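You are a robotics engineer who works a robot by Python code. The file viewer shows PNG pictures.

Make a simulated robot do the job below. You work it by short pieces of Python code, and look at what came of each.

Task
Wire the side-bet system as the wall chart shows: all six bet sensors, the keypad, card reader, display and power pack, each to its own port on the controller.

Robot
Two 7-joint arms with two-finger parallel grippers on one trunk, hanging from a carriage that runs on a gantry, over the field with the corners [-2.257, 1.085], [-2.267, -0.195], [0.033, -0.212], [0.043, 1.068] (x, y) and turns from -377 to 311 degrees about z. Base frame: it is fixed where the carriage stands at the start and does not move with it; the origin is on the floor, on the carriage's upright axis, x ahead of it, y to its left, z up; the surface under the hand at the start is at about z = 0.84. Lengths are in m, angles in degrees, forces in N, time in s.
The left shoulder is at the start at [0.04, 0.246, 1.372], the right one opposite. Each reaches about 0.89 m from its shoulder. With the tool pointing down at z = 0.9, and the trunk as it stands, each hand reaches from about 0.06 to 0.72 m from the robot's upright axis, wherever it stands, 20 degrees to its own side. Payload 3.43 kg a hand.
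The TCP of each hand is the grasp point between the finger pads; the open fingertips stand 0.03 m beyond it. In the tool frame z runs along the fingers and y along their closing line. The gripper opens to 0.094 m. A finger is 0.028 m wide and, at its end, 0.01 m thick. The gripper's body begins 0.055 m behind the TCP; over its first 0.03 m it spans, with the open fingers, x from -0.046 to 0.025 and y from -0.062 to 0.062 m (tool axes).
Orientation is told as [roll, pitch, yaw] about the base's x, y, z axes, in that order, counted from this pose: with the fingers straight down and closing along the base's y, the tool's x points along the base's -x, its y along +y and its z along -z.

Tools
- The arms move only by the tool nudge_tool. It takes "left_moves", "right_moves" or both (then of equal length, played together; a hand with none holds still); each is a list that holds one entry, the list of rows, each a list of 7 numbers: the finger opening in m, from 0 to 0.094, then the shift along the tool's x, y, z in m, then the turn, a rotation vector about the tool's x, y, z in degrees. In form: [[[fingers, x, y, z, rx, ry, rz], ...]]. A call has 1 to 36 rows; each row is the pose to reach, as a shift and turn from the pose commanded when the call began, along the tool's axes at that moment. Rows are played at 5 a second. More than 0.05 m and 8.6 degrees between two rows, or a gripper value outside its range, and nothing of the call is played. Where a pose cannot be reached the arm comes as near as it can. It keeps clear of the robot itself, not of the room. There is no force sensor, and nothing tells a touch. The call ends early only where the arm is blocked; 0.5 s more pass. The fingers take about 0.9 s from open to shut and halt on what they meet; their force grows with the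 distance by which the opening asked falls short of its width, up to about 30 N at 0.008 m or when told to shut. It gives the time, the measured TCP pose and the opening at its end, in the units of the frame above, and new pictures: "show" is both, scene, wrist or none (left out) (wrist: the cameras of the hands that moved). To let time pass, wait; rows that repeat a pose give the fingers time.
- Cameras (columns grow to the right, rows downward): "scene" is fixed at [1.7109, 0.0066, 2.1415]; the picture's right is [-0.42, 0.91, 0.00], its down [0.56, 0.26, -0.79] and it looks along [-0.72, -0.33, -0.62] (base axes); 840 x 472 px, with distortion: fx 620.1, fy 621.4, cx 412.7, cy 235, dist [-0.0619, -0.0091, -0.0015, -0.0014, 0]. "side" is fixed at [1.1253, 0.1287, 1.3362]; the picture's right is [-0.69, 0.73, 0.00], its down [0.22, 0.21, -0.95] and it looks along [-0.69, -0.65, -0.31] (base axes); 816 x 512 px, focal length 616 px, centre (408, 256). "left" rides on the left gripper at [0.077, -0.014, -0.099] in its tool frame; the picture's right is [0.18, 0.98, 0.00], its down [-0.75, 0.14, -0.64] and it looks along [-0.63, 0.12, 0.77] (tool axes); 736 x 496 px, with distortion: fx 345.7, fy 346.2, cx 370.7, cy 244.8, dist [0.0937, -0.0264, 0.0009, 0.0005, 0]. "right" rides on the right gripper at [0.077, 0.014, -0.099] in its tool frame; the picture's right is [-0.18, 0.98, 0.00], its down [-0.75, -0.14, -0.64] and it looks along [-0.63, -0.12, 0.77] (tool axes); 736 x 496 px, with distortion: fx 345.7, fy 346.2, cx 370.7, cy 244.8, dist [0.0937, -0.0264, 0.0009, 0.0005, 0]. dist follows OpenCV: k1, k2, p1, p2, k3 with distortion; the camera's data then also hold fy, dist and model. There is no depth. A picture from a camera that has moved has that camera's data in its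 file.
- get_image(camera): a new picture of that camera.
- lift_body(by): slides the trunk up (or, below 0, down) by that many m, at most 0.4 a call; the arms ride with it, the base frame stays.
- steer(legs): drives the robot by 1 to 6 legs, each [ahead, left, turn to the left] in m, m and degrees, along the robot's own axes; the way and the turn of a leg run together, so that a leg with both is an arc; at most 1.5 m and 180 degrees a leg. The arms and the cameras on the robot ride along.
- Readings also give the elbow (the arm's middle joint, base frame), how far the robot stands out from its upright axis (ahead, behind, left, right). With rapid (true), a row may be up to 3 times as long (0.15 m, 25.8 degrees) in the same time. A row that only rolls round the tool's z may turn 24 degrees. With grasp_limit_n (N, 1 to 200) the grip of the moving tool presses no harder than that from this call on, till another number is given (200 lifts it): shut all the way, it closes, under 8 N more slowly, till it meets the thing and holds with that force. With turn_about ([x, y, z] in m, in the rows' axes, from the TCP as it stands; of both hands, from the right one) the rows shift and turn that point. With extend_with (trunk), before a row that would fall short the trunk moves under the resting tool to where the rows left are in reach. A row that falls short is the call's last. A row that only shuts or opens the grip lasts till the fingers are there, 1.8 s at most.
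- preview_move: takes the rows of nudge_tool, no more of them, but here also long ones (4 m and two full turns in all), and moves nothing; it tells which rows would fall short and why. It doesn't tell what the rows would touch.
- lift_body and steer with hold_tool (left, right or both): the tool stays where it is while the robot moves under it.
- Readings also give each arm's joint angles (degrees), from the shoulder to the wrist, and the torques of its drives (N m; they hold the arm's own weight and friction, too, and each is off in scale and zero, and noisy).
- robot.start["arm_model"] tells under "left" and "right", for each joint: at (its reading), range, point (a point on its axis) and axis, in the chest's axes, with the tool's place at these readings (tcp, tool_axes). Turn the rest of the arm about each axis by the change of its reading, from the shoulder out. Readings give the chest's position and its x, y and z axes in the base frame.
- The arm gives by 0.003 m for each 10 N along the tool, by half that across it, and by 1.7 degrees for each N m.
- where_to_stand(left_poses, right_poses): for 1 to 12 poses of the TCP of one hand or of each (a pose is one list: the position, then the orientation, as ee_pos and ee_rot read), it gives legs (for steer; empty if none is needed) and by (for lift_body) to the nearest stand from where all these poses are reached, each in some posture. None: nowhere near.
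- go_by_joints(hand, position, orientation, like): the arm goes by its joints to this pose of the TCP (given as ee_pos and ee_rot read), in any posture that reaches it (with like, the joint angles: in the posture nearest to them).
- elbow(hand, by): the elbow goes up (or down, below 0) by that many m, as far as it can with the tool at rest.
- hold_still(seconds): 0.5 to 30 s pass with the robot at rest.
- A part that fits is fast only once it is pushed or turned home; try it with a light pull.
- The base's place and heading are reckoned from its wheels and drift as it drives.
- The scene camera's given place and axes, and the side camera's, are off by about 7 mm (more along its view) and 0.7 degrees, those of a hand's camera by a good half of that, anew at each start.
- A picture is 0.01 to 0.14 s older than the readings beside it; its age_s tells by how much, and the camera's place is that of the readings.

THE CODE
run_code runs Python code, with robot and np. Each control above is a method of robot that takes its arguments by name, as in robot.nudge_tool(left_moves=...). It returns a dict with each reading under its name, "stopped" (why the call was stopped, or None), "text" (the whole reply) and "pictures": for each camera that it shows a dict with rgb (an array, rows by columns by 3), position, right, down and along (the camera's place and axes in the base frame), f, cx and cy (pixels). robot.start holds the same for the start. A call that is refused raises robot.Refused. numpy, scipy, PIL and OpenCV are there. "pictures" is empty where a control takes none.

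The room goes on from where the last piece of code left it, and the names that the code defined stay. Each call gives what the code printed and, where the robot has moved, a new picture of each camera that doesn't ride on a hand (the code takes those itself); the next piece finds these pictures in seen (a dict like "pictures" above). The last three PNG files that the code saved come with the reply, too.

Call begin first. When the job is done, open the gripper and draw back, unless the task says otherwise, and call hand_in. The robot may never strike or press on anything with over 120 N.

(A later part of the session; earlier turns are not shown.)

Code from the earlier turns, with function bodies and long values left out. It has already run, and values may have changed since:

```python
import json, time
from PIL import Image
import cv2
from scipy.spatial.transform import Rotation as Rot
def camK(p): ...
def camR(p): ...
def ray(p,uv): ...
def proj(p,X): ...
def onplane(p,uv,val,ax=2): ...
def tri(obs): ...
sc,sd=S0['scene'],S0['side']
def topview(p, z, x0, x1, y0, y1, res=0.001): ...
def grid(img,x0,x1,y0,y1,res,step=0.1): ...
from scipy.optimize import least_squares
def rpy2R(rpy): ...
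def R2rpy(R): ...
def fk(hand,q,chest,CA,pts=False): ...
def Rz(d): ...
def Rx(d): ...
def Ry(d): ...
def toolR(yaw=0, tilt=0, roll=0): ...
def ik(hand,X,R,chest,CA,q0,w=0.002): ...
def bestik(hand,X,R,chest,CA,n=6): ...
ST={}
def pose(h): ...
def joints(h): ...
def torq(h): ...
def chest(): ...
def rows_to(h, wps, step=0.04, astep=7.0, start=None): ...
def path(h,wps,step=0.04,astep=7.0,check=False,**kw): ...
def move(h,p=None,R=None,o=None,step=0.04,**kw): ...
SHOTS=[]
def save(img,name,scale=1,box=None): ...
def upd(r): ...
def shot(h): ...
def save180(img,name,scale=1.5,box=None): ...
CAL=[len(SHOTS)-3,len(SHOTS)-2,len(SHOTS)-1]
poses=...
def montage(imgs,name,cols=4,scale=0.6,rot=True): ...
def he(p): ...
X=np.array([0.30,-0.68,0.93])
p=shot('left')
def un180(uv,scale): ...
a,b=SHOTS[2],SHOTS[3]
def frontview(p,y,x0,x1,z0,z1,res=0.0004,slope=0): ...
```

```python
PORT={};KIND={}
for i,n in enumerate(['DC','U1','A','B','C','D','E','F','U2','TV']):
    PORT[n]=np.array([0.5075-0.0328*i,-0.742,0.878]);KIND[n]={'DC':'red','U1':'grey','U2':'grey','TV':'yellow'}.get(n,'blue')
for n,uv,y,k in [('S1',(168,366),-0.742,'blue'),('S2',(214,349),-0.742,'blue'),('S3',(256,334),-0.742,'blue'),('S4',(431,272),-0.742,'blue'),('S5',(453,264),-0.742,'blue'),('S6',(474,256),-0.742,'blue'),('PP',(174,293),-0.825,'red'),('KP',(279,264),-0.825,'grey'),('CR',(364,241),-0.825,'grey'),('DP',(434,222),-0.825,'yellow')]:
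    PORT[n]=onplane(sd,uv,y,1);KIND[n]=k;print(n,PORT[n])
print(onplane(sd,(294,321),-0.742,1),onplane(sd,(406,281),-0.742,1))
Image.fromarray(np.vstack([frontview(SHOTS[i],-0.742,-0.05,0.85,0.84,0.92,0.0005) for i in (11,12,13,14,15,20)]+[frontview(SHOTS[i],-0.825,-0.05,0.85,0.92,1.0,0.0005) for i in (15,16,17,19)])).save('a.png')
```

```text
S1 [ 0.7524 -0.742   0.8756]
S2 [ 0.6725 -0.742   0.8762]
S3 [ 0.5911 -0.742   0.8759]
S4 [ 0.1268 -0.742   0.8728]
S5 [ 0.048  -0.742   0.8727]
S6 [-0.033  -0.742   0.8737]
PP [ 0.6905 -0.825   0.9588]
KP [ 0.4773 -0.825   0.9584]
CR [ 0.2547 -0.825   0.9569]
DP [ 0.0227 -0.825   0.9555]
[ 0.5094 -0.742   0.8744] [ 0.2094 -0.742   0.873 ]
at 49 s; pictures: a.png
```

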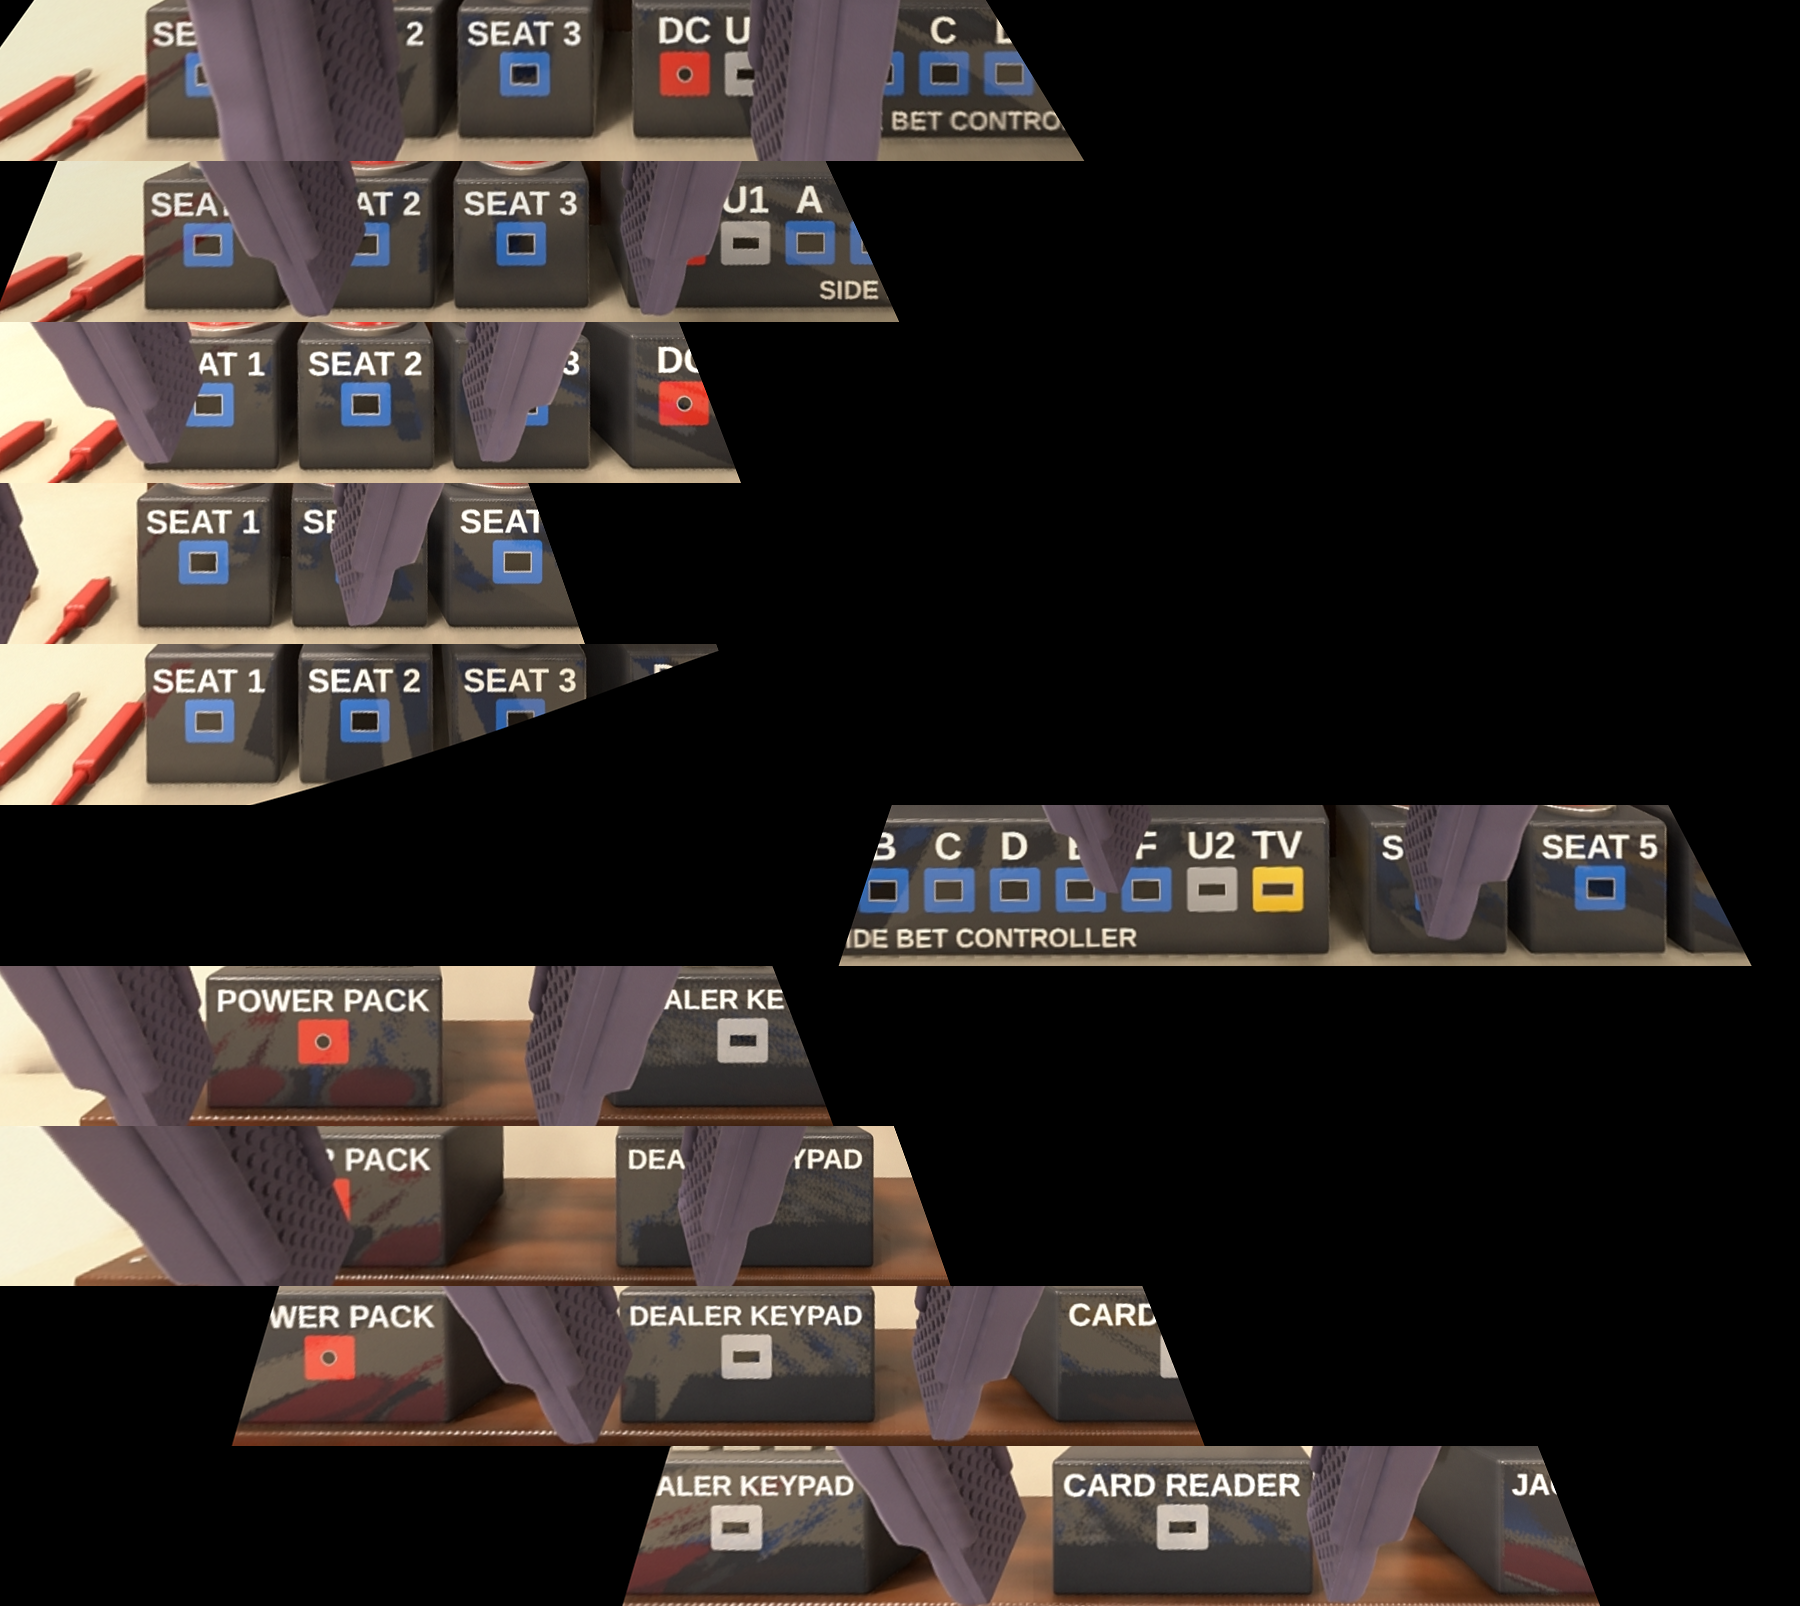

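```python
for n,x in [('S1',0.747),('S2',0.668),('S3',0.589),('S4',0.129),('S5',0.05),('S6',-0.029)]: PORT[n]=np.array([x,-0.742,0.88])
for n,x in [('PP',0.688),('KP',0.478),('CR',0.258),('DP',0.03)]: PORT[n]=np.array([x,-0.825,0.962])
HOLE={'blue':(0.0135,0.0095),'grey':(0.013,0.0058),'yellow':(0.0155,0.0058),'red':(0.0068,0.0068)}
RES=0.0002
def chan(img,kind):
    f=img.astype(np.float32)
    return {'blue':f[...,2]-f[...,0]*0.5-f[...,1]*0.0,'red':f[...,0]-0.3*f[...,1],'yellow':f[...,0]+f[...,1]-f[...,2]*0.5,'grey':f.mean(-1)}[kind]
def template(kind,hw=0.0145,hh=0.013):
    xs=np.arange(-round(hw/RES),round(hw/RES)+1)*RES;zs=np.arange(-round(hh/RES),round(hh/RES)+1)*RES
    X,Z=np.meshgrid(xs,zs)
    def box(w,h,r):
        qx=np.abs(X)-w/2+r;qz=np.abs(Z)-h/2+r
        d=np.hypot(np.maximum(qx,0),np.maximum(qz,0))+np.minimum(np.maximum(qx,qz),0)-r
        return np.clip(0.5-d/RES,0,1)
    w,h=HOLE[kind]
    T=box(0.025,0.022,0.0015)-box(w-0.0005,h-0.0005,w/2-0.0003 if kind=='red' else 0.0001)
    return cv2.GaussianBlur(T.astype(np.float32),(0,0),1.5)
TPL={k:template(k) for k in HOLE}
def patch(p,C,hw,hh,res=RES,ux=np.array([-1.,0,0]),uz=np.array([0,0,-1.])):
    a=np.arange(-round(hw/res),round(hw/res)+1)*res;b=np.arange(-round(hh/res),round(hh/res)+1)*res
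    A,B=np.meshgrid(a,b)
    uv=proj(p,C+A.reshape(-1,1)*ux+B.reshape(-1,1)*uz).astype(np.float32)
    return cv2.remap(p['rgb'],uv[:,0].reshape(A.shape),uv[:,1].reshape(A.shape),cv2.INTER_CUBIC)
def subpk(M):
    i,j=np.unravel_index(M.argmax(),M.shape)
    if i in(0,M.shape[0]-1) or j in(0,M.shape[1]-1): return None
    dj=0.5*(M[i,j-1]-M[i,j+1])/(M[i,j-1]-2*M[i,j]+M[i,j+1]);di=0.5*(M[i-1,j]-M[i+1,j])/(M[i-1,j]-2*M[i,j]+M[i+1,j])
    return j+dj-(M.shape[1]-1)/2,i+di-(M.shape[0]-1)/2,M[i,j]
def findport(p,n,win=0.008,C=None):
    C=PORT[n] if C is None else C
    cs=proj(p,C+np.array([[0.013,0,0.012],[-0.013,0,0.012],[0.013,0,-0.012],[-0.013,0,-0.012]]))
    H,W=p['rgb'].shape[:2]
    if (cs<2).any() or (cs[:,0]>W-3).any() or (cs[:,1]>H-3).any(): return None
    im=chan(patch(p,C,0.0145+win,0.013+win),KIND[n])
    r=subpk(cv2.matchTemplate(im,TPL[KIND[n]],cv2.TM_CCOEFF_NORMED))
    if r is None: return None
    return proj(p,C+np.array([-r[0]*RES,0,-r[1]*RES])),r[2]
OBS=[]
for i in CAL+[0]:
    o=[(n,findport(SHOTS[i],n)) for n in PORT]
    print(i,' '.join('%s:%.2f'%(n,r[1]) for n,r in o if r and r[1]>0.6))
    OBS+=[(i,n,r[0],r[1]) for n,r in o if r]
```

```text
1 A:0.94 B:0.95 C:0.95 D:0.96 E:0.96 F:0.86 S2:0.93 S3:0.91 PP:0.63
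2 DC:0.98 U1:0.97 A:0.61 B:0.97 C:0.97 D:0.97 E:0.94 F:0.79 U2:0.97 TV:0.97
3 B:0.97 C:0.97 D:0.97 E:0.96 U2:0.63 TV:0.98
4 DC:0.95 U1:0.96 A:0.95 B:0.96 C:0.96 D:0.95 F:0.97 U2:0.98
5 U1:0.96 A:0.96 B:0.97 D:0.97 E:0.97 F:0.96 U2:0.98 TV:0.98 S5:0.94
6 B:0.81 C:0.96 D:0.96 E:0.96 F:0.96 U2:0.88 TV:0.98 S4:0.95
7 DC:0.97 U1:0.97 A:0.96 B:0.96 C:0.96 D:0.96 U2:0.78 TV:0.98 S2:0.94 S3:0.94 PP:0.96 KP:0.97
8 DC:0.62 U1:0.98 A:0.97 B:0.97 C:0.61 D:0.65 E:0.97 F:0.96 S3:0.96
9 DC:0.98 U1:0.97 A:0.96 B:0.96 C:0.96 D:0.94 E:0.91 F:0.95 U2:0.96 TV:0.95 S3:0.96 KP:0.97
10 DC:0.98 U1:0.96 B:0.88 C:0.97 S2:0.95 S3:0.63
11 DC:0.97 U1:0.61 C:0.96 S3:0.96
12 U1:0.95 A:0.97 S1:0.96 S2:0.62 S3:0.97
13 S1:0.77 S2:0.97
14 S1:0.97
15 S1:0.96 S2:0.96 PP:0.98 KP:0.98
16 S1:0.95 S2:0.95 S3:0.96
17 S3:0.93 PP:0.97 KP:0.97
18 DC:0.97 U1:0.96 A:0.96 B:0.97 C:0.97
19 B:0.95 C:0.95 KP:0.95 CR:0.95
20 C:0.96 D:0.96 E:0.83 F:0.92 U2:0.98 TV:0.98 S5:0.95
21 DC:0.96 U1:0.97 A:0.93 D:0.97 E:0.97 F:0.97 U2:0.77
0 DC:0.93 U1:0.95 A:0.93 B:0.93 C:0.93 D:0.93 E:0.93 F:0.93 U2:0.96 TV:0.96 S1:0.91 S2:0.91 S3:0.92 S4:0.93 S5:0.91 PP:0.94 KP:0.94 CR:0.95 DP:0.95
at 49 s; pictures: none, as the robot has not moved
```

```python
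CTRL=['DC','U1','A','B','C','D','E','F','U2','TV'];OTH=[n for n in PORT if n not in CTRL]
def withpose(p,R,t):
    q=dict(p);q['position']=t;q['right'],q['down'],q['along']=R.T;return q
def corr(p,d):
    R=camR(p);return withpose(p,R@Rot.from_rotvec(d[3:]).as_matrix(),p['position']+R@d[:3])
def BA(obs,sp=0.001,sa=0.002,verbose=True):
    ids=sorted(set(o[0] for o in obs));oth=[n for n in OTH if sum(o[1]==n for o in obs)>=1]
    by={i:([o[1] for o in obs if o[0]==i],np.array([o[2] for o in obs if o[0]==i])) for i in ids}
    def unpack(x):
        P={n:x[6:9]+k*x[9:12] for k,n in enumerate(CTRL)}
        for k,n in enumerate(oth): P[n]=x[12+3*k:15+3*k]
        return x[:6],P,x[12+3*len(oth):].reshape(-1,6)
    def f(x):
        h,P,D=unpack(x);r=[]
        for i,d in zip(ids,D):
            p=corr(corr(SHOTS[i],h),d)
            r.append(((proj(p,np.array([P[n] for n in by[i][0]]))-by[i][1])/0.15).ravel())
        r.append((D[:,:3]/sp).ravel());r.append((D[:,3:]/sa).ravel())
        r.append(np.concatenate([(P[n]-PORT[n])/0.02 for n in oth]))
        return np.concatenate(r)
    x0=np.r_[np.zeros(6),PORT['DC'],(PORT['TV']-PORT['DC'])/9,np.concatenate([PORT[n] for n in oth]),np.zeros(6*len(ids))]
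    s=least_squares(f,x0,x_scale=0.001,loss='soft_l1',f_scale=2.0,max_nfev=25)
    h,P,D=unpack(s.x)
    if verbose:
        cov=np.linalg.inv(s.jac.T@s.jac)
        print('he mm',h[:3]*1000,'deg',np.degrees(h[3:]),'+-',np.sqrt(np.diag(cov))[:3]*1000,np.degrees(np.sqrt(np.diag(cov))[3:6]))
        print('rms px',np.sqrt(np.mean(s.fun[:2*len(obs)]**2))*0.15,'step',s.x[9:12]*1000)
        print('D rms',np.sqrt((D[:,:3]**2).mean(0))*1000,np.degrees(np.sqrt((D[:,3:]**2).mean(0))))
    return h,P,dict(zip(ids,D))
good=[o for o in OBS if o[3]>0.925]
t=time.time()
h,P,D=BA(good);print(time.time()-t)
for n in P: print(n,P[n])
for i in D:
    p=SHOTS[i];q=corr(corr(p,h),D[i]);q0=corr(p,h)
    print(i,'cam err world',(q['position']-q0['position'])*1000,np.degrees(D[i][3:]),' tcp-based',p['R']@(p['R'].T@(p['position']-p['tcp'])-np.array([0.0769,-0.014,-0.099]))*-1000)
h2,P2,D2=BA(good,0.0001,0.0002)
```

```text
he mm [-0.5713  1.2941  1.9616] deg [ 0.3089 -0.0638  0.3537] +- [1.3508 1.5009 1.3216] [0.1381 0.1106 0.0927]
rms px 0.03677450039647363 step [-32.9578   0.196   -0.031 ]
D rms [0.716  0.7588 0.6586] [0.0398 0.0411 0.0442]
16.454183101654053
DC [ 0.5072 -0.7456  0.8774]
U1 [ 0.4742 -0.7454  0.8774]
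A [ 0.4413 -0.7452  0.8774]
B [ 0.4083 -0.745   0.8773]
C [ 0.3754 -0.7448  0.8773]
D [ 0.3424 -0.7447  0.8773]
E [ 0.3095 -0.7445  0.8772]
F [ 0.2765 -0.7443  0.8772]
U2 [ 0.2435 -0.7441  0.8772]
TV [ 0.2106 -0.7439  0.8772]
S1 [ 0.7482 -0.7469  0.8777]
S2 [ 0.6684 -0.7465  0.8776]
S3 [ 0.5886 -0.7462  0.8775]
S4 [ 0.1297 -0.743   0.8774]
S5 [ 0.0498 -0.7426  0.8773]
PP [ 0.6878 -0.8266  0.9625]
KP [ 0.4781 -0.8255  0.9622]
CR [ 0.2584 -0.8244  0.9617]
DP [ 0.0286 -0.8232  0.9612]
0 cam err world [ 0.6817  0.1933 -0.3039] [ 0.0752 -0.0178 -0.0665]  tcp-based [1.383  0.2867 0.3051]
1 cam err world [ 0.0457  0.2073 -0.0611] [-0.0001 -0.0029  0.1159]  tcp-based [ 0.1152 -0.046   1.1663]
2 cam err world [-0.7979 -0.1642 -0.0089] [-0.0084  0.0177  0.0112]  tcp-based [-0.5183 -0.8152 -1.7742]
3 cam err world [ 0.7061  0.7812 -0.596 ] [ 0.0408 -0.0009 -0.0339]  tcp-based [ 1.0414  0.3369 -1.3514]
4 cam err world [ 0.5969 -0.0947  0.7549] [-0.024   0.0998 -0.0795]  tcp-based [-0.6965 -1.5888  0.9006]
5 cam err world [-1.0174  0.4627 -0.1999] [ 0.0196 -0.0638 -0.0114]  tcp-based [ 0.9085 -0.0238  0.7232]
6 cam err world [-0.4813  0.112   0.3428] [ 0.0129 -0.0563 -0.0047]  tcp-based [0.3155 0.8535 0.1895]
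7 cam err world [-0.0371 -0.2213 -0.7197] [-0.008  -0.0766  0.0143]  tcp-based [-0.7773 -0.5324 -1.4202]
8 cam err world [-0.3601 -0.7573  0.8568] [-0.0459  0.0151 -0.0116]  tcp-based [-1.5675 -0.2662  0.8652]
9 cam err world [-0.7234 -1.6924  0.3914] [-0.0374  0.0016  0.0699]  tcp-based [-0.2456 -0.6557 -0.105 ]
10 cam err world [-1.0211 -0.182   1.2878] [-0.0436  0.0507 -0.0745]  tcp-based [-2.1085  1.273   0.5949]
11 cam err world [ 0.3332  0.754  -1.2909] [0.0649 0.0295 0.0251]  tcp-based [ 1.0095 -0.7957 -1.4724]
12 cam err world [-0.5697  1.0712  1.3687] [-0.0259 -0.0421  0.0586]  tcp-based [-0.5959  1.0191  0.086 ]
13 cam err world [ 1.2964 -0.1532  0.3421] [-0.023   0.046   0.0045]  tcp-based [ 1.2304  0.7368 -0.0463]
14 cam err world [-0.8013  0.1052 -0.6226] [ 0.0368 -0.0295 -0.0014]  tcp-based [-1.2282 -0.1383 -0.2109]
15 cam err world [-0.2244  0.5633  0.5773] [-0.0165 -0.0093 -0.002 ]  tcp-based [0.9417 0.6856 0.3774]
16 cam err world [ 0.7472 -0.4061 -0.5526] [ 0.0001 -0.0015  0.0077]  tcp-based [ 1.3808 -0.671  -0.5486]
17 cam err world [ 1.3483  1.7895 -1.5979] [0.1006 0.061  0.0241]  tcp-based [ 1.9948  2.2478 -0.1135]
18 cam err world [-0.0015  0.3767  0.3596] [-0.0016  0.0194  0.0085]  tcp-based [-1.1919  0.2691 -0.6135]
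19 cam err world [ 0.1579 -0.8745  0.6169] [-0.06   -0.0175 -0.0239]  tcp-based [ 0.3655 -0.4472  0.6101]
20 cam err world [-0.0219 -0.1071 -0.2698] [ 0.007  -0.017   0.0357]  tcp-based [0.5869 0.0826 0.6974]
21 cam err world [ 0.3905 -0.5113 -0.2347] [-0.0019 -0.0184  0.0002]  tcp-based [ 1.2241  0.0571 -0.5144]
he mm [-0.7201  1.4147  1.1655] deg [ 0.2719 -0.0394  0.2448] +- [0.2717 0.3719 0.31  ] [0.0382 0.0329 0.0195]
rms px 0.17751640033341132 step [-33.0078   0.1658   0.022 ]
D rms [0.7459 0.8426 0.5869] [0.0128 0.0164 0.0114]
at 49 s; pictures: none, as the robot has not moved
```

```python
HE={'left':h.copy()}
CEN=np.array([0.3589,-0.74475,0.8774]);PYAW=np.degrees(np.arctan(-0.0055))
RW=Rz(PYAW)   # device frame: x along the row (+x), y out of the faces
LAY={n:(0.1485-0.033*i,0,0) for i,n in enumerate(CTRL)}
LAY.update(S1=(0.39,0,0),S2=(0.31,0,0),S3=(0.23,0,0),S4=(-0.23,0,0),S5=(-0.31,0,0),S6=(-0.39,0,0),PP=(0.33,-0.08,0.085),KP=(0.12,-0.08,0.085),CR=(-0.10,-0.08,0.085),DP=(-0.33,-0.08,0.085))
def setmap():
    for n in LAY: PORT[n]=CEN+RW@np.array(LAY[n])
setmap()
print({n:np.round((P[n]-PORT[n])*1000,1) for n in P})
def localize(p,thr=0.925,sp=0.0009,sa=0.001,verbose=False,names=None,win=0.006):
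    # returns the picture with the camera pose refined on the visible ports
    q=corr(p,HE[p['hand']]);q0=q
    ob=[]
    for it in range(2):
        ob=[(n,findport(q,n,win if it==0 else 0.002)) for n in (names or PORT)];ob=[(n,r[0]) for n,r in ob if r and r[1]>thr]
        if not ob: break
        X=np.array([PORT[n] for n,_ in ob]);U=np.array([u for _,u in ob])
        s=least_squares(lambda d:np.r_[((proj(corr(q0,d),X)-U)/0.12).ravel(),d[:3]/sp,d[3:]/sa],np.zeros(6),x_scale=0.001,loss='soft_l1',f_scale=2.5)
        q=corr(q0,s.x)
    q['ports']=[n for n,_ in ob]
    if verbose: print('loc',p['id'],q['ports'],'shift',(q['position']-q0['position'])*1000,'res',np.abs(proj(q,X)-U).max().round(2) if ob else None)
    return q
L={i:localize(SHOTS[i],verbose=True) for i in (1,3,4,8,10,11,12,13,14)}
ids=[]
for X,o in [([0.50,-0.66,0.905],(0,5,0)),([0.53,-0.65,0.90],(20,20,0)),([0.47,-0.64,0.91],(-25,10,0)),([0.36,-0.65,0.90],(0,10,0)),([0.33,-0.63,0.90],(0,20,0))]:
    move('left',X,toolR(*o));upd(robot.hold_still(seconds=0.5));p=shot('left');L[p['id']]=localize(p,verbose=True);ids.append(p['id'])
montage([SHOTS[i]['rgb'][:330] for i in ids],'a.png',2,1.2)
```

```text
{'DC': array([-0.2, -0.1,  0. ]), 'U1': array([-0.2, -0.1,  0. ]), 'A': array([-0.1, -0. , -0. ]), 'B': array([-0.1, -0. , -0.1]), 'C': array([-0. , -0. , -0.1]), 'D': array([ 0. ,  0. , -0.1]), 'E': array([ 0.1,  0. , -0.2]), 'F': array([ 0.1,  0. , -0.2]), 'U2': array([ 0.1,  0. , -0.2]), 'TV': array([ 0.2,  0.1, -0.2]), 'S1': array([-0.7, -0. ,  0.3]), 'S2': array([-0.5, -0.1,  0.2]), 'S3': array([-0.3, -0.2,  0.1]), 'S4': array([0.8, 0.5, 0. ]), 'S5': array([ 0.9,  0.5, -0.1]), 'PP': array([-0.6, -0. ,  0.1]), 'KP': array([-0.3, -0.1, -0.2]), 'CR': array([-0.1, -0.2, -0.7]), 'DP': array([ 0.1, -0.3, -1.2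])}
loc 1 ['A', 'B', 'C', 'D', 'E'] shift [0.0086 0.4538 0.2218] res 0.05
loc 3 ['B', 'C', 'D', 'E', 'TV'] shift [ 0.7026  1.0534 -0.4123] res 0.09
loc 4 ['DC', 'U1', 'A', 'B', 'C', 'D', 'F', 'U2'] shift [0.659  0.135  1.1142] res 0.07
loc 8 ['U1', 'A', 'B', 'E', 'F', 'S3'] shift [-0.2686 -0.5329  1.123 ] res 0.08
loc 10 ['DC', 'U1', 'C', 'S2'] shift [-0.8108  0.0773  1.4936] res 0.06
loc 11 ['DC', 'C', 'S3'] shift [ 0.6256  1.2281 -1.2869] res 0.04
loc 12 ['U1', 'A', 'S1', 'S3'] shift [-0.3461  1.4012  1.4725] res 0.07
loc 13 ['S2'] shift [ 1.8944 -0.0484  0.1993] res 0.02
loc 14 ['S1', 'S3'] shift [-0.4062  0.8659 -0.5883] res 0.04
loc 22 [] shift [0. 0. 0.] res None
loc 23 ['DC', 'S3'] shift [1.8382 0.7137 0.9038] res 0.05
loc 24 ['U1', 'S3'] shift [-0.5729 -0.1475 -0.71  ] res 0.02
  pos error [0.0025 0.0017 0.0031]
loc 25 ['S3'] shift [ 0.6598  1.3432 -0.8464] res 0.01
  pos error [-0.0009 -0.0031 -0.0011]
loc 26 ['B', 'C', 'D', 'E', 'F', 'S3'] shift [-0.3162  0.1065 -1.3696] res 0.06
at 58 s; pictures: scene, side, a.png
```

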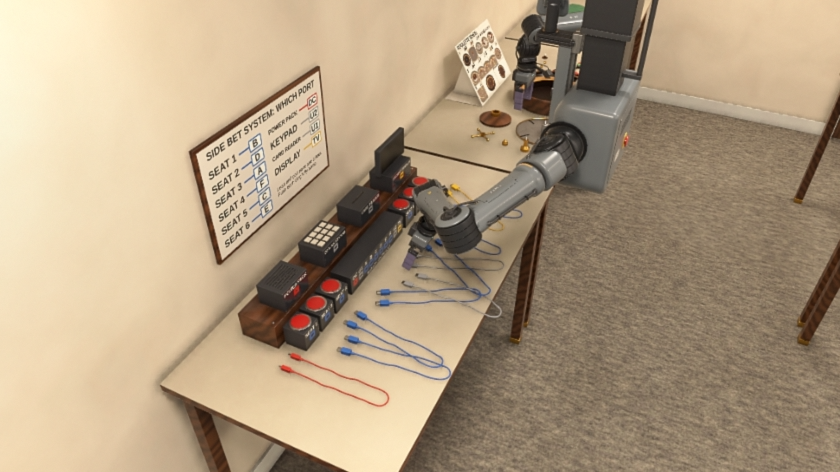

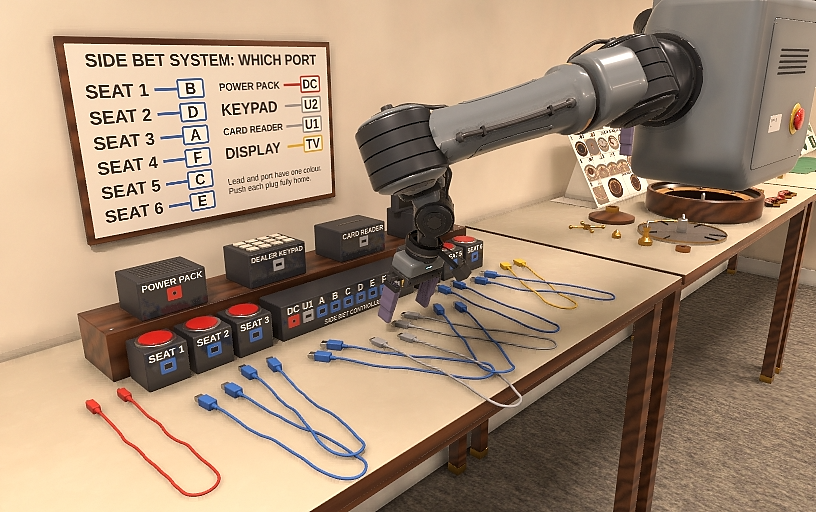

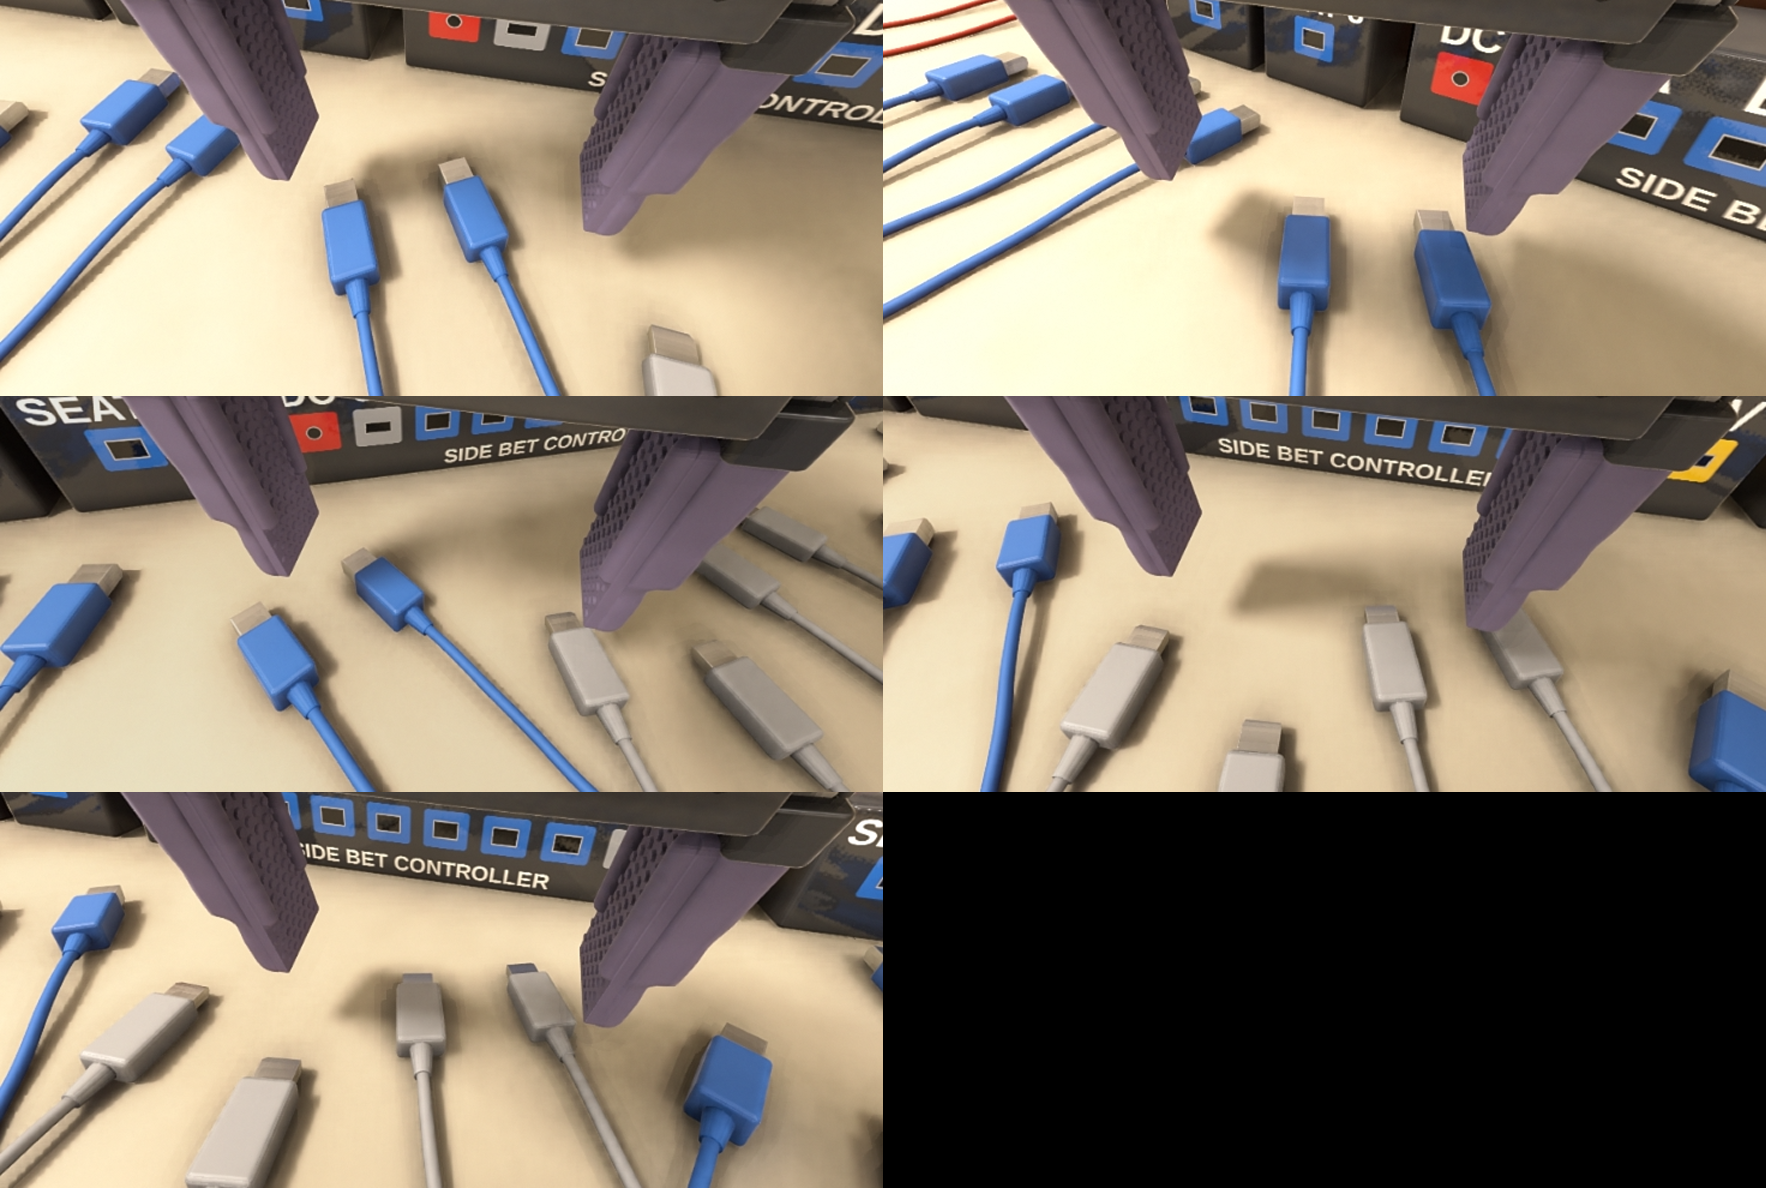

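```python
def tv(p,C,z,hw=0.04,hh=0.04,res=0.0002):
    return patch(p,np.array([C[0],C[1],z]),hw,hh,res,np.array([-1.,0,0]),np.array([0,1.,0]))
# table height from the controller's lower edge
im=patch(L[3],np.array([0.36,-0.74475,0.85]),0.01,0.012,0.0001).astype(float).mean((1,2))
g=np.gradient(im);k=g.argmax();print('table edge z',0.85+0.012-k*0.0001)
im=patch(L[26],np.array([0.36,-0.74475,0.85]),0.01,0.012,0.0001).astype(float).mean((1,2))
g=np.gradient(im);k=g.argmax();print('table edge z',0.85+0.012-k*0.0001)
montage([tv(L[i],(0.495,-0.648),0.856) for i in (22,23,24,25,3,4)]+[tv(L[i],(0.347,-0.625),0.853) for i in (25,26)],'a.png',4,1,False)
montage([SHOTS[23]['rgb'][60:180,330:430],SHOTS[22]['rgb'][90:210,290:390],SHOTS[24]['rgb'][110:230,370:470],SHOTS[25]['rgb'][50:170,260:360]],'b.png',4,4.5)
```

```text
table edge z 0.8577
table edge z 0.8575
at 58 s; pictures: a.png, b.png
```

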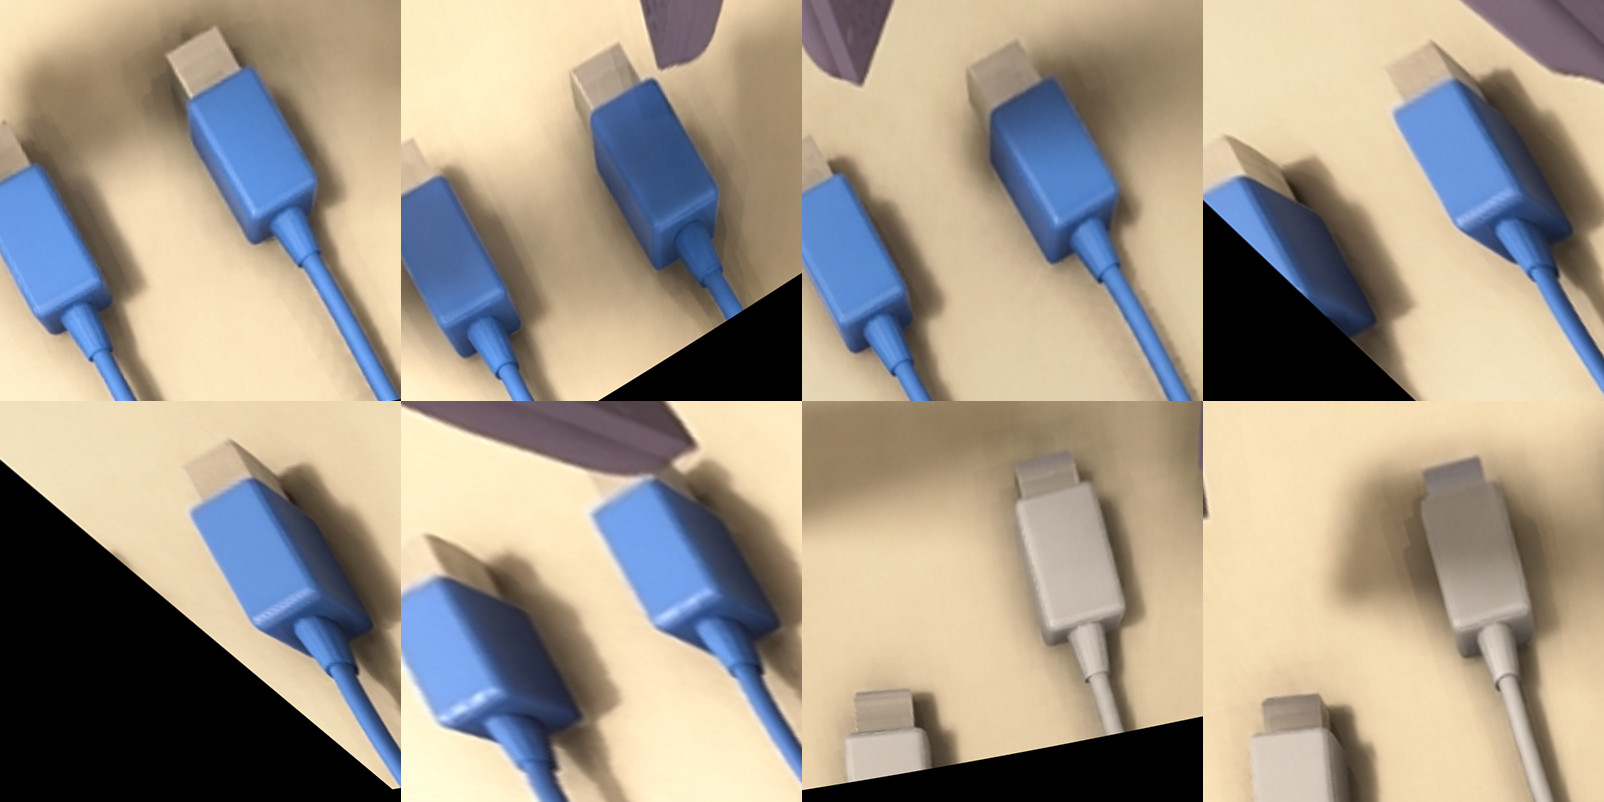

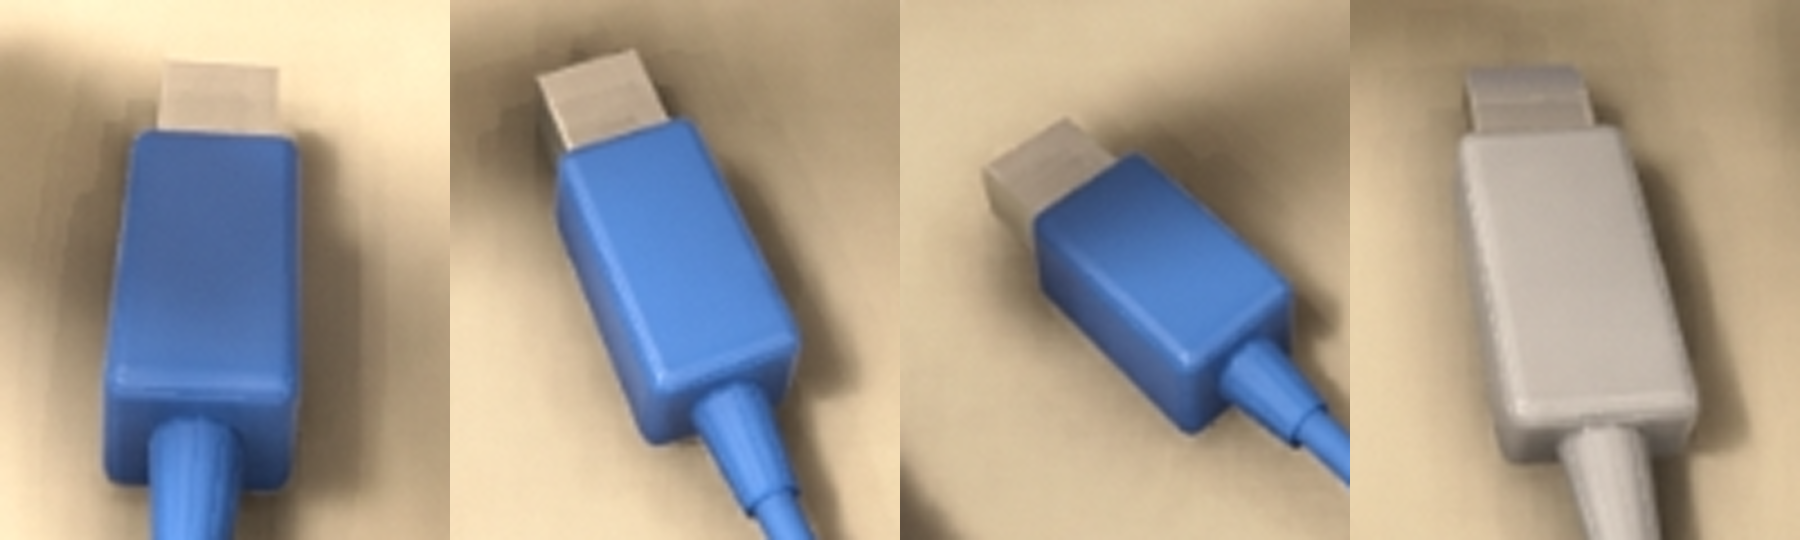

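```python
from scipy.ndimage import map_coordinates
for i in (3,26,8,4):
    im=patch(L[i],np.array([0.36,-0.74475,0.844]),0.01,0.004,0.0001).astype(float).mean((1,2))
    k=np.gradient(im).argmax();print('table edge z',0.844+0.004-k*0.0001)
# dims: W,H,Lb, tip w,h,Lt, relief r1,r2,Ls
DIM={'blue':np.array([15.5,13,30,12,8,11,3.7,2.7,12])/1000,'grey':np.array([16,9,30,12,4.5,11,3.3,2.2,12])/1000,'yellow':np.array([20,11,30,14,4.5,10,3.7,2.7,12])/1000,'red':np.array([11,11,30,5.5,5.5,10,3.3,2.2,12])/1000}
_s=[]
for sx in(-1,1):
  for sy in(-1,1):
    for sz in(-1,1):
      for d in [(1,0,0),(0,1,0),(0,0,1),(1,1,0),(1,0,1),(0,1,1),(1,1,1),(2,1,0),(1,2,0),(2,0,1),(1,0,2),(0,1,2),(0,2,1)]:
        _s.append(np.r_[sx,sy,sz,np.array(d)*[sx,sy,sz]/np.linalg.norm(d)])
_s=np.array(_s);_c=np.array([[a,b,c] for a in(-1,1) for b in(-1,1) for c in(-1,1)],float);_t=np.linspace(0,2*np.pi,24,endpoint=False)
RB=0.0013
def verts(dim,kind):
    W,H,Lb,w,h,Lt,r1,r2,Ls=dim
    body=_s[:,:3]*(np.array([W,Lb,H])/2-RB)+_s[:,3:]*RB+[0,Lb/2,0]
    ring=lambda r,y:np.c_[r*np.cos(_t),np.full(24,y),r*np.sin(_t)]
    tip=np.r_[ring(w/2,0),ring(w/2,-Lt)] if kind=='red' else _c*np.array([w,Lt,h])/2+[0,-Lt/2,0]
    return [body,tip,np.r_[ring(r1,Lb),ring(r2,Lb+Ls)]]
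def inpoly(hull,pts,margin=0):
    return np.array([cv2.pointPolygonTest(hull,(float(u),float(v)),True)>-margin for u,v in pts],bool)
def contour(p,R,t,dim,kind,sp=1.5,occ=None):
    V=verts(dim,kind);U=[proj(p,v@R.T+t) for v in V]
    HI=[cv2.convexHull(u.astype(np.float32),returnPoints=False).ravel() for u in U]
    HU=[u[hi].astype(np.float32) for u,hi in zip(U,HI)]
    off=np.r_[0,np.cumsum([len(v) for v in V])];out=[]
    for k in range(3):
        hi=HI[k];P=U[k][hi];E=np.roll(P,-1,0)-P;ln=np.linalg.norm(E,axis=1);cs=np.r_[0,np.cumsum(ln)]
        s=np.arange(sp/2,cs[-1],sp);e=np.searchsorted(cs,s,side='right')-1;a=(s-cs[e])/ln[e]
        pts=P[e]+E[e]*a[:,None];n=np.c_[E[e,1],-E[e,0]]/ln[e,None]
        n*=np.sign(((pts-P.mean(0))*n).sum(1))[:,None]
        i0=hi[e];i1=np.roll(hi,-1)[e]
        if k==0: keep=~inpoly(HU[2],pts,1.5)
        elif k==1: keep=~inpoly(HU[0],pts,2.0)&(np.minimum(a,1-a)*ln[e]>(0 if kind=='red' else 0.8))
        else: keep=~inpoly(HU[0],pts,1.5)&((i0<24)!=(i1<24))&(np.minimum(a,1-a)*ln[e]>1.5)
        Hh,Ww=p['rgb'].shape[:2]
        keep&=(pts[:,0]>4)&(pts[:,1]>4)&(pts[:,0]<Ww-5)&(pts[:,1]<Hh-5)
        if occ is not None:
            pi=np.clip(np.round(pts).astype(int),0,[Ww-1,Hh-1]);keep&=~occ[pi[:,1],pi[:,0]]
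        out.append(np.c_[i0+off[k],i1+off[k],a,pts,n,np.full(len(a),k)][keep])
    return np.vstack(out)
def colourness(f,kind):
    r,g,b=f[...,0],f[...,1],f[...,2];s=r+g+b+30
    return {'blue':(b-r)/s,'red':(r-g)/s,'yellow':(r+g-2*b)/s/2,'grey':(b-r)/s}[kind]
def search(p,C,kind,rng_):
    s=np.arange(-rng_-1.5,rng_+1.51,0.25);pts=C[:,None,3:5]+C[:,None,5:7]*s[None,:,None]
    f=p['rgb'].astype(np.float32)
    pr=cv2.remap(f,pts[...,0].astype(np.float32),pts[...,1].astype(np.float32),cv2.INTER_CUBIC,borderMode=cv2.BORDER_REPLICATE)
    d=np.linalg.norm(pr[:,4:]-pr[:,:-4],axis=2)[:,4:-4];ss=s[6:-6]
    sc_=d*np.exp(-0.5*(ss/(rng_*0.8))**2)
    if kind!='grey':
        cn=colourness(pr,kind);dc=(cn[:,:-12]-cn[:,12:])
        isb=(C[:,7]!=1)[:,None];sc_=np.where(isb,sc_*np.clip(dc/0.1,0.05,1),sc_)
    pk=np.zeros_like(d,bool);pk[:,1:-1]=(d[:,1:-1]>=d[:,2:])&(d[:,1:-1]>d[:,:-2])
    sc_=sc_*pk;j=np.clip(sc_.argmax(1),1,d.shape[1]-2);ii=np.arange(len(j))
    a,b,c=d[ii,j-1],d[ii,j],d[ii,j+1];o=ss[j]+0.25*np.clip(0.5*(a-c)/(a-2*b+c-1e-9),-1,1)
    w=np.clip((b-6)/25,0,1)*(sc_[ii,j]>0)
    return C[:,3:5]+C[:,5:7]*o[:,None],w
def fitplug(views,R,t,kind,dim=None,free=(0,1,2,3,4,5),freedim=(),ranges=(5,3,2,1.5,1.2),prior=None,occs=None,camfree=False,verbose=True):
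    # pose change: shift in world axes (0-2), turn about the plug's own axes (3-5)
    dim=(DIM[kind] if dim is None else dim).copy();free=list(free);freedim=list(freedim);nf=len(free);nd=len(freedim)
    def un(x):
        d=np.zeros(6);d[free]=x[:nf];dm=dim.copy();dm[freedim]+=x[nf:nf+nd]
        vs=[corr(v,np.r_[x[nf+nd+3*i:nf+nd+3*i+3],0,0,0]) for i,v in enumerate(views)] if camfree else views
        return R@Rot.from_rotvec(d[3:]).as_matrix(),t+d[:3],dm,vs
    x=np.zeros(nf+nd+(3*len(views) if camfree else 0))
    pr=np.r_[(np.array([0.02]*3+[0.5]*3) if prior is None else np.array(prior))[free],np.full(nd,0.003),np.full(len(x)-nf-nd,0.0004)]
    for rg in ranges:
        Rc,tc,dm,vs=un(x);data=[]
        for i,v in enumerate(vs):
            C=contour(v,Rc,tc,dm,kind,occ=None if occs is None else occs[i])
            data.append((C,)+search(v,C,kind,rg) if len(C) else None)
        def f(x):
            Rc,tc,dm,vs=un(x);V=np.vstack(verts(dm,kind))@Rc.T+tc;r=[]
            for v,dd in zip(vs,data):
                if dd is None: continue
                C,M,w=dd;U=proj(v,V);a=C[:,2:3]
                r.append((((U[C[:,0].astype(int)]*(1-a)+U[C[:,1].astype(int)]*a)-M)*C[:,5:7]).sum(1)*w/0.3)
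            return np.concatenate(r+[x/pr])
        s=least_squares(f,x,x_scale=np.minimum(pr,[0.001 if (i>=nf or free[i]<3) else 0.05 for i in range(len(x))]),loss='cauchy',f_scale=max(1.0,rg/1.5),max_nfev=12);x=s.x
    Rc,tc,dm,vs=un(x);res=s.fun[:-len(x)]*0.3;ww=np.concatenate([d[2] for d in data if d is not None])
    info=dict(inl=float(((np.abs(res)<0.4*ww)&(ww>0.2)).mean()),n=len(res),views=vs,sd=np.sqrt(np.diag(np.linalg.pinv(s.jac.T@s.jac)))[:nf+nd])
    if verbose: print(kind,'t',tc*1000,'pitch,roll,yaw',np.round(Rot.from_matrix(Rc).as_euler('xyz',degrees=True),2),'inl %.2f n %d'%(info['inl'],info['n']),('dim',dm*1000) if nd else '')
    return Rc,tc,dm,info
def overlay(p,R,t,kind,dim=None,half=55,sc=5,occ=None,extra=None):
    dim=DIM[kind] if dim is None else dim
    c=proj(p,t+R@np.array([0,0.012,0]));M=np.array([[sc,0,-(c[0]-half)*sc],[0,sc,-(c[1]-half)*sc]])
    im=cv2.warpAffine(p['rgb'],M,(2*half*sc,2*half*sc),flags=cv2.INTER_CUBIC)
    C=contour(p,R,t,dim,kind,occ=occ)
    for u in C[:,3:5]@M[:,:2].T+M[:,2]: cv2.circle(im,(int(round(u[0])),int(round(u[1]))),1,(0,255,0),-1)
    if extra is not None:
        for u in proj(p,extra)@M[:,:2].T+M[:,2]: cv2.circle(im,(int(round(u[0])),int(round(u[1]))),2,(255,0,255),-1)
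    return im
vs=[L[i] for i in (22,23,24,25,3,26)]
R_,t_,dm,info=fitplug(vs,Rz(30),np.array([0.4915,-0.671,0.850]),'blue',free=(0,1,2,5),ranges=(8,5,3),camfree=True)
R_,t_,dm,info=fitplug(vs,R_,t_,'blue',free=(0,1,2,5),freedim=range(8),ranges=(3,2,1.5,1.2),camfree=True)
print(info['sd']*1000)
montage([overlay(v,R_,t_,'blue',dm) for v in info['views']],'a.png',3,1)
```

```text
table edge z 0.8442
table edge z 0.8439
table edge z 0.8442
table edge z 0.8442999999999999
blue t [ 491.6274 -670.8065  848.8257] pitch,roll,yaw [ 0.    0.   29.79] inl 0.54 n 1050 
blue t [ 491.269  -669.6895  849.7118] pitch,roll,yaw [ 0.    0.   29.85] inl 0.89 n 1054 ('dim', array([15.5243, 13.3934, 27.2856, 11.8088,  7.7403, 11.368 ,  3.9155,  2.4683, 12.    ]))
[0.2474 0.3493 0.3642 0.6443 0.0425 0.0545 0.0748 0.0586 0.1019 0.066  0.0704 0.0391]
at 58 s; pictures: a.png
```

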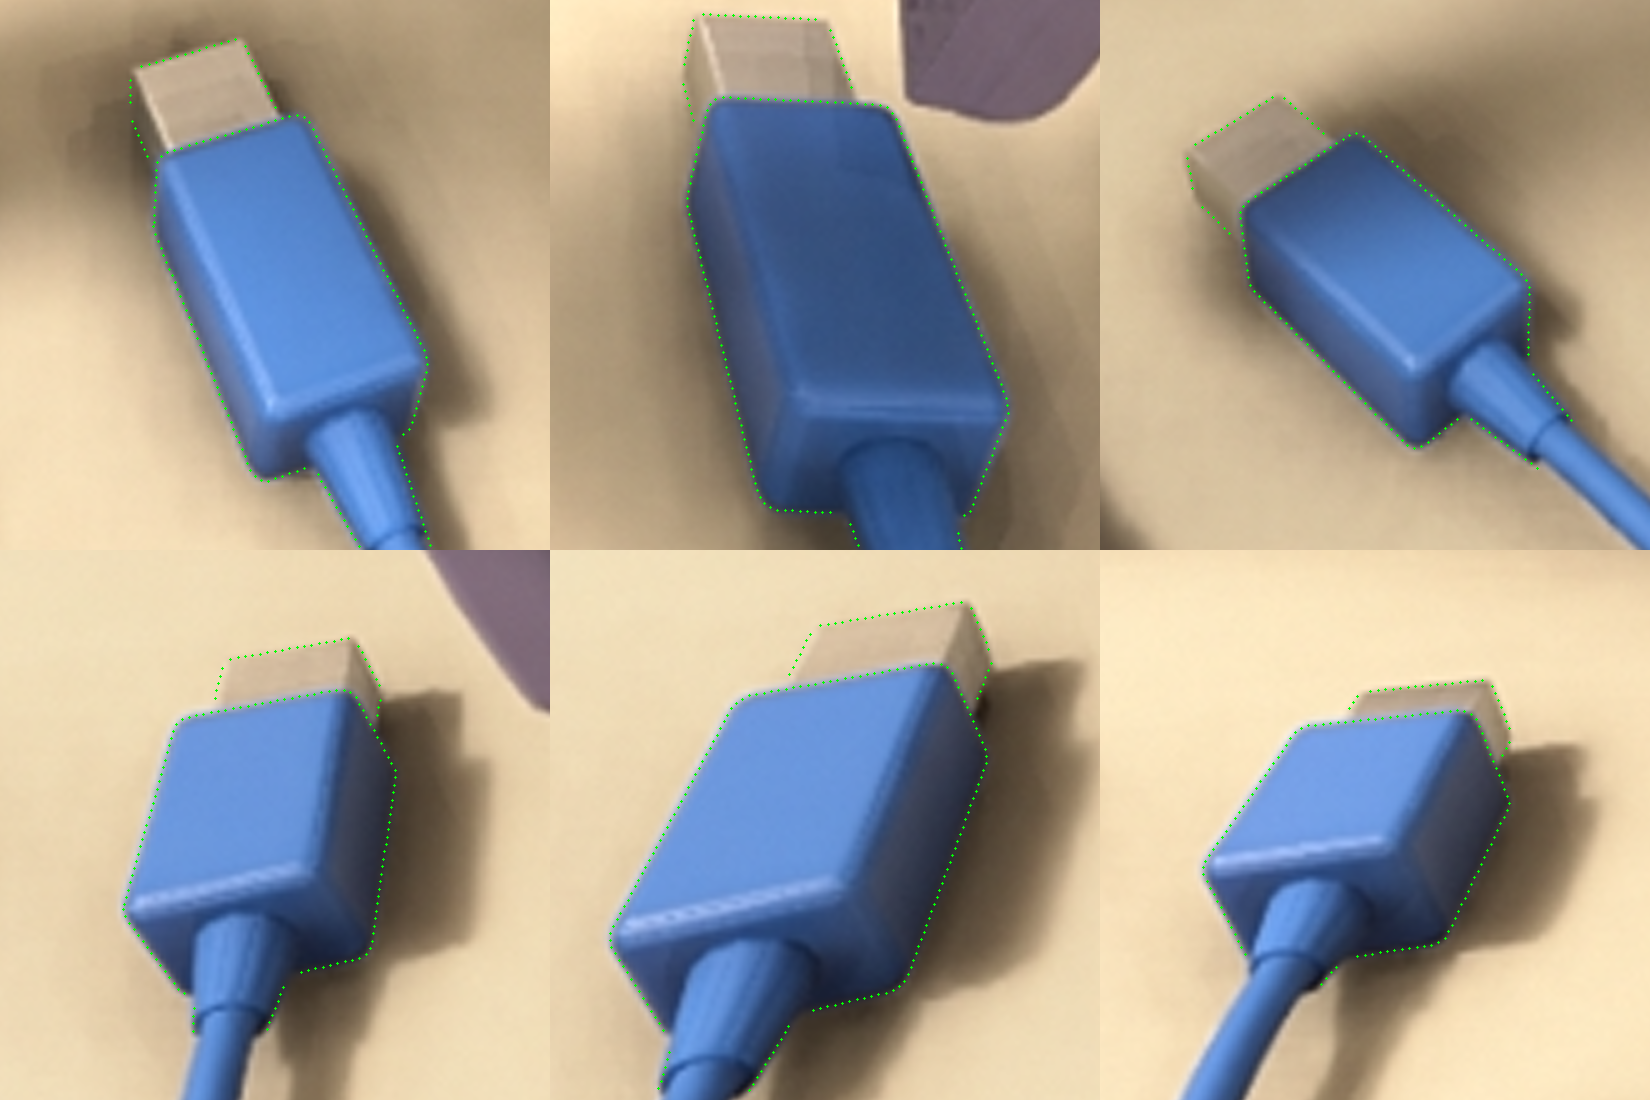

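```python
DIM['blue']=dm.copy();DIM['blue'][8]=0.0115;ZT=0.843
vs=[L[i] for i in (25,26,24,1)]
R_,t_,dm,info=fitplug(vs,Rz(9),np.array([0.338,-0.648,0.8475]),'grey',dim=np.array([15.5,9,27.5,11.8,4.5,10,3.3,2.2,11.5])/1000,free=(0,1,2,5),ranges=(8,5,3),camfree=True)
R_,t_,dm,info=fitplug(vs,R_,t_,'grey',dim=dm,free=(0,1,2,5),freedim=range(8),ranges=(3,2,1.5,1.2),camfree=True)
print(info['sd']*1000);dmg=dm
montage([overlay(v,R_,t_,'grey',dm,sc=4) for v in info['views']],'a.png',4,1)
move('left',[0.62,-0.56,0.93],toolR(0,0))
FS=[]
for o in (0.094,0.06,0.03,0.016,0.0):
    move('left',o=o);upd(robot.hold_still(seconds=0.5));p=shot('left');FS.append(p);print(p['open'])
montage([p['rgb'][100:330,130:600] for p in FS],'b.png',2,2,rot=False)
```

```text
grey t [ 335.8608 -649.0089  846.2504] pitch,roll,yaw [ 0.    0.   14.21] inl 0.35 n 641 
grey t [ 335.928  -648.6684  846.9495] pitch,roll,yaw [ 0.   0.  14.5] inl 0.50 n 670 ('dim', array([15.9518,  9.5221, 27.084 , 11.5383, -3.1967,  9.3833,  3.8368,  2.1226, 11.5   ]))
[0.317  0.4369 0.599  1.3944 0.0998 0.1685 0.1629 0.2588 1.0695 0.3528 0.0794 0.0742]
  pos error [-0.0046  0.     -0.0032]
0.094
0.0602
0.0302
0.0161
0.0
at 66 s; pictures: scene, side, a.png, b.png
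```

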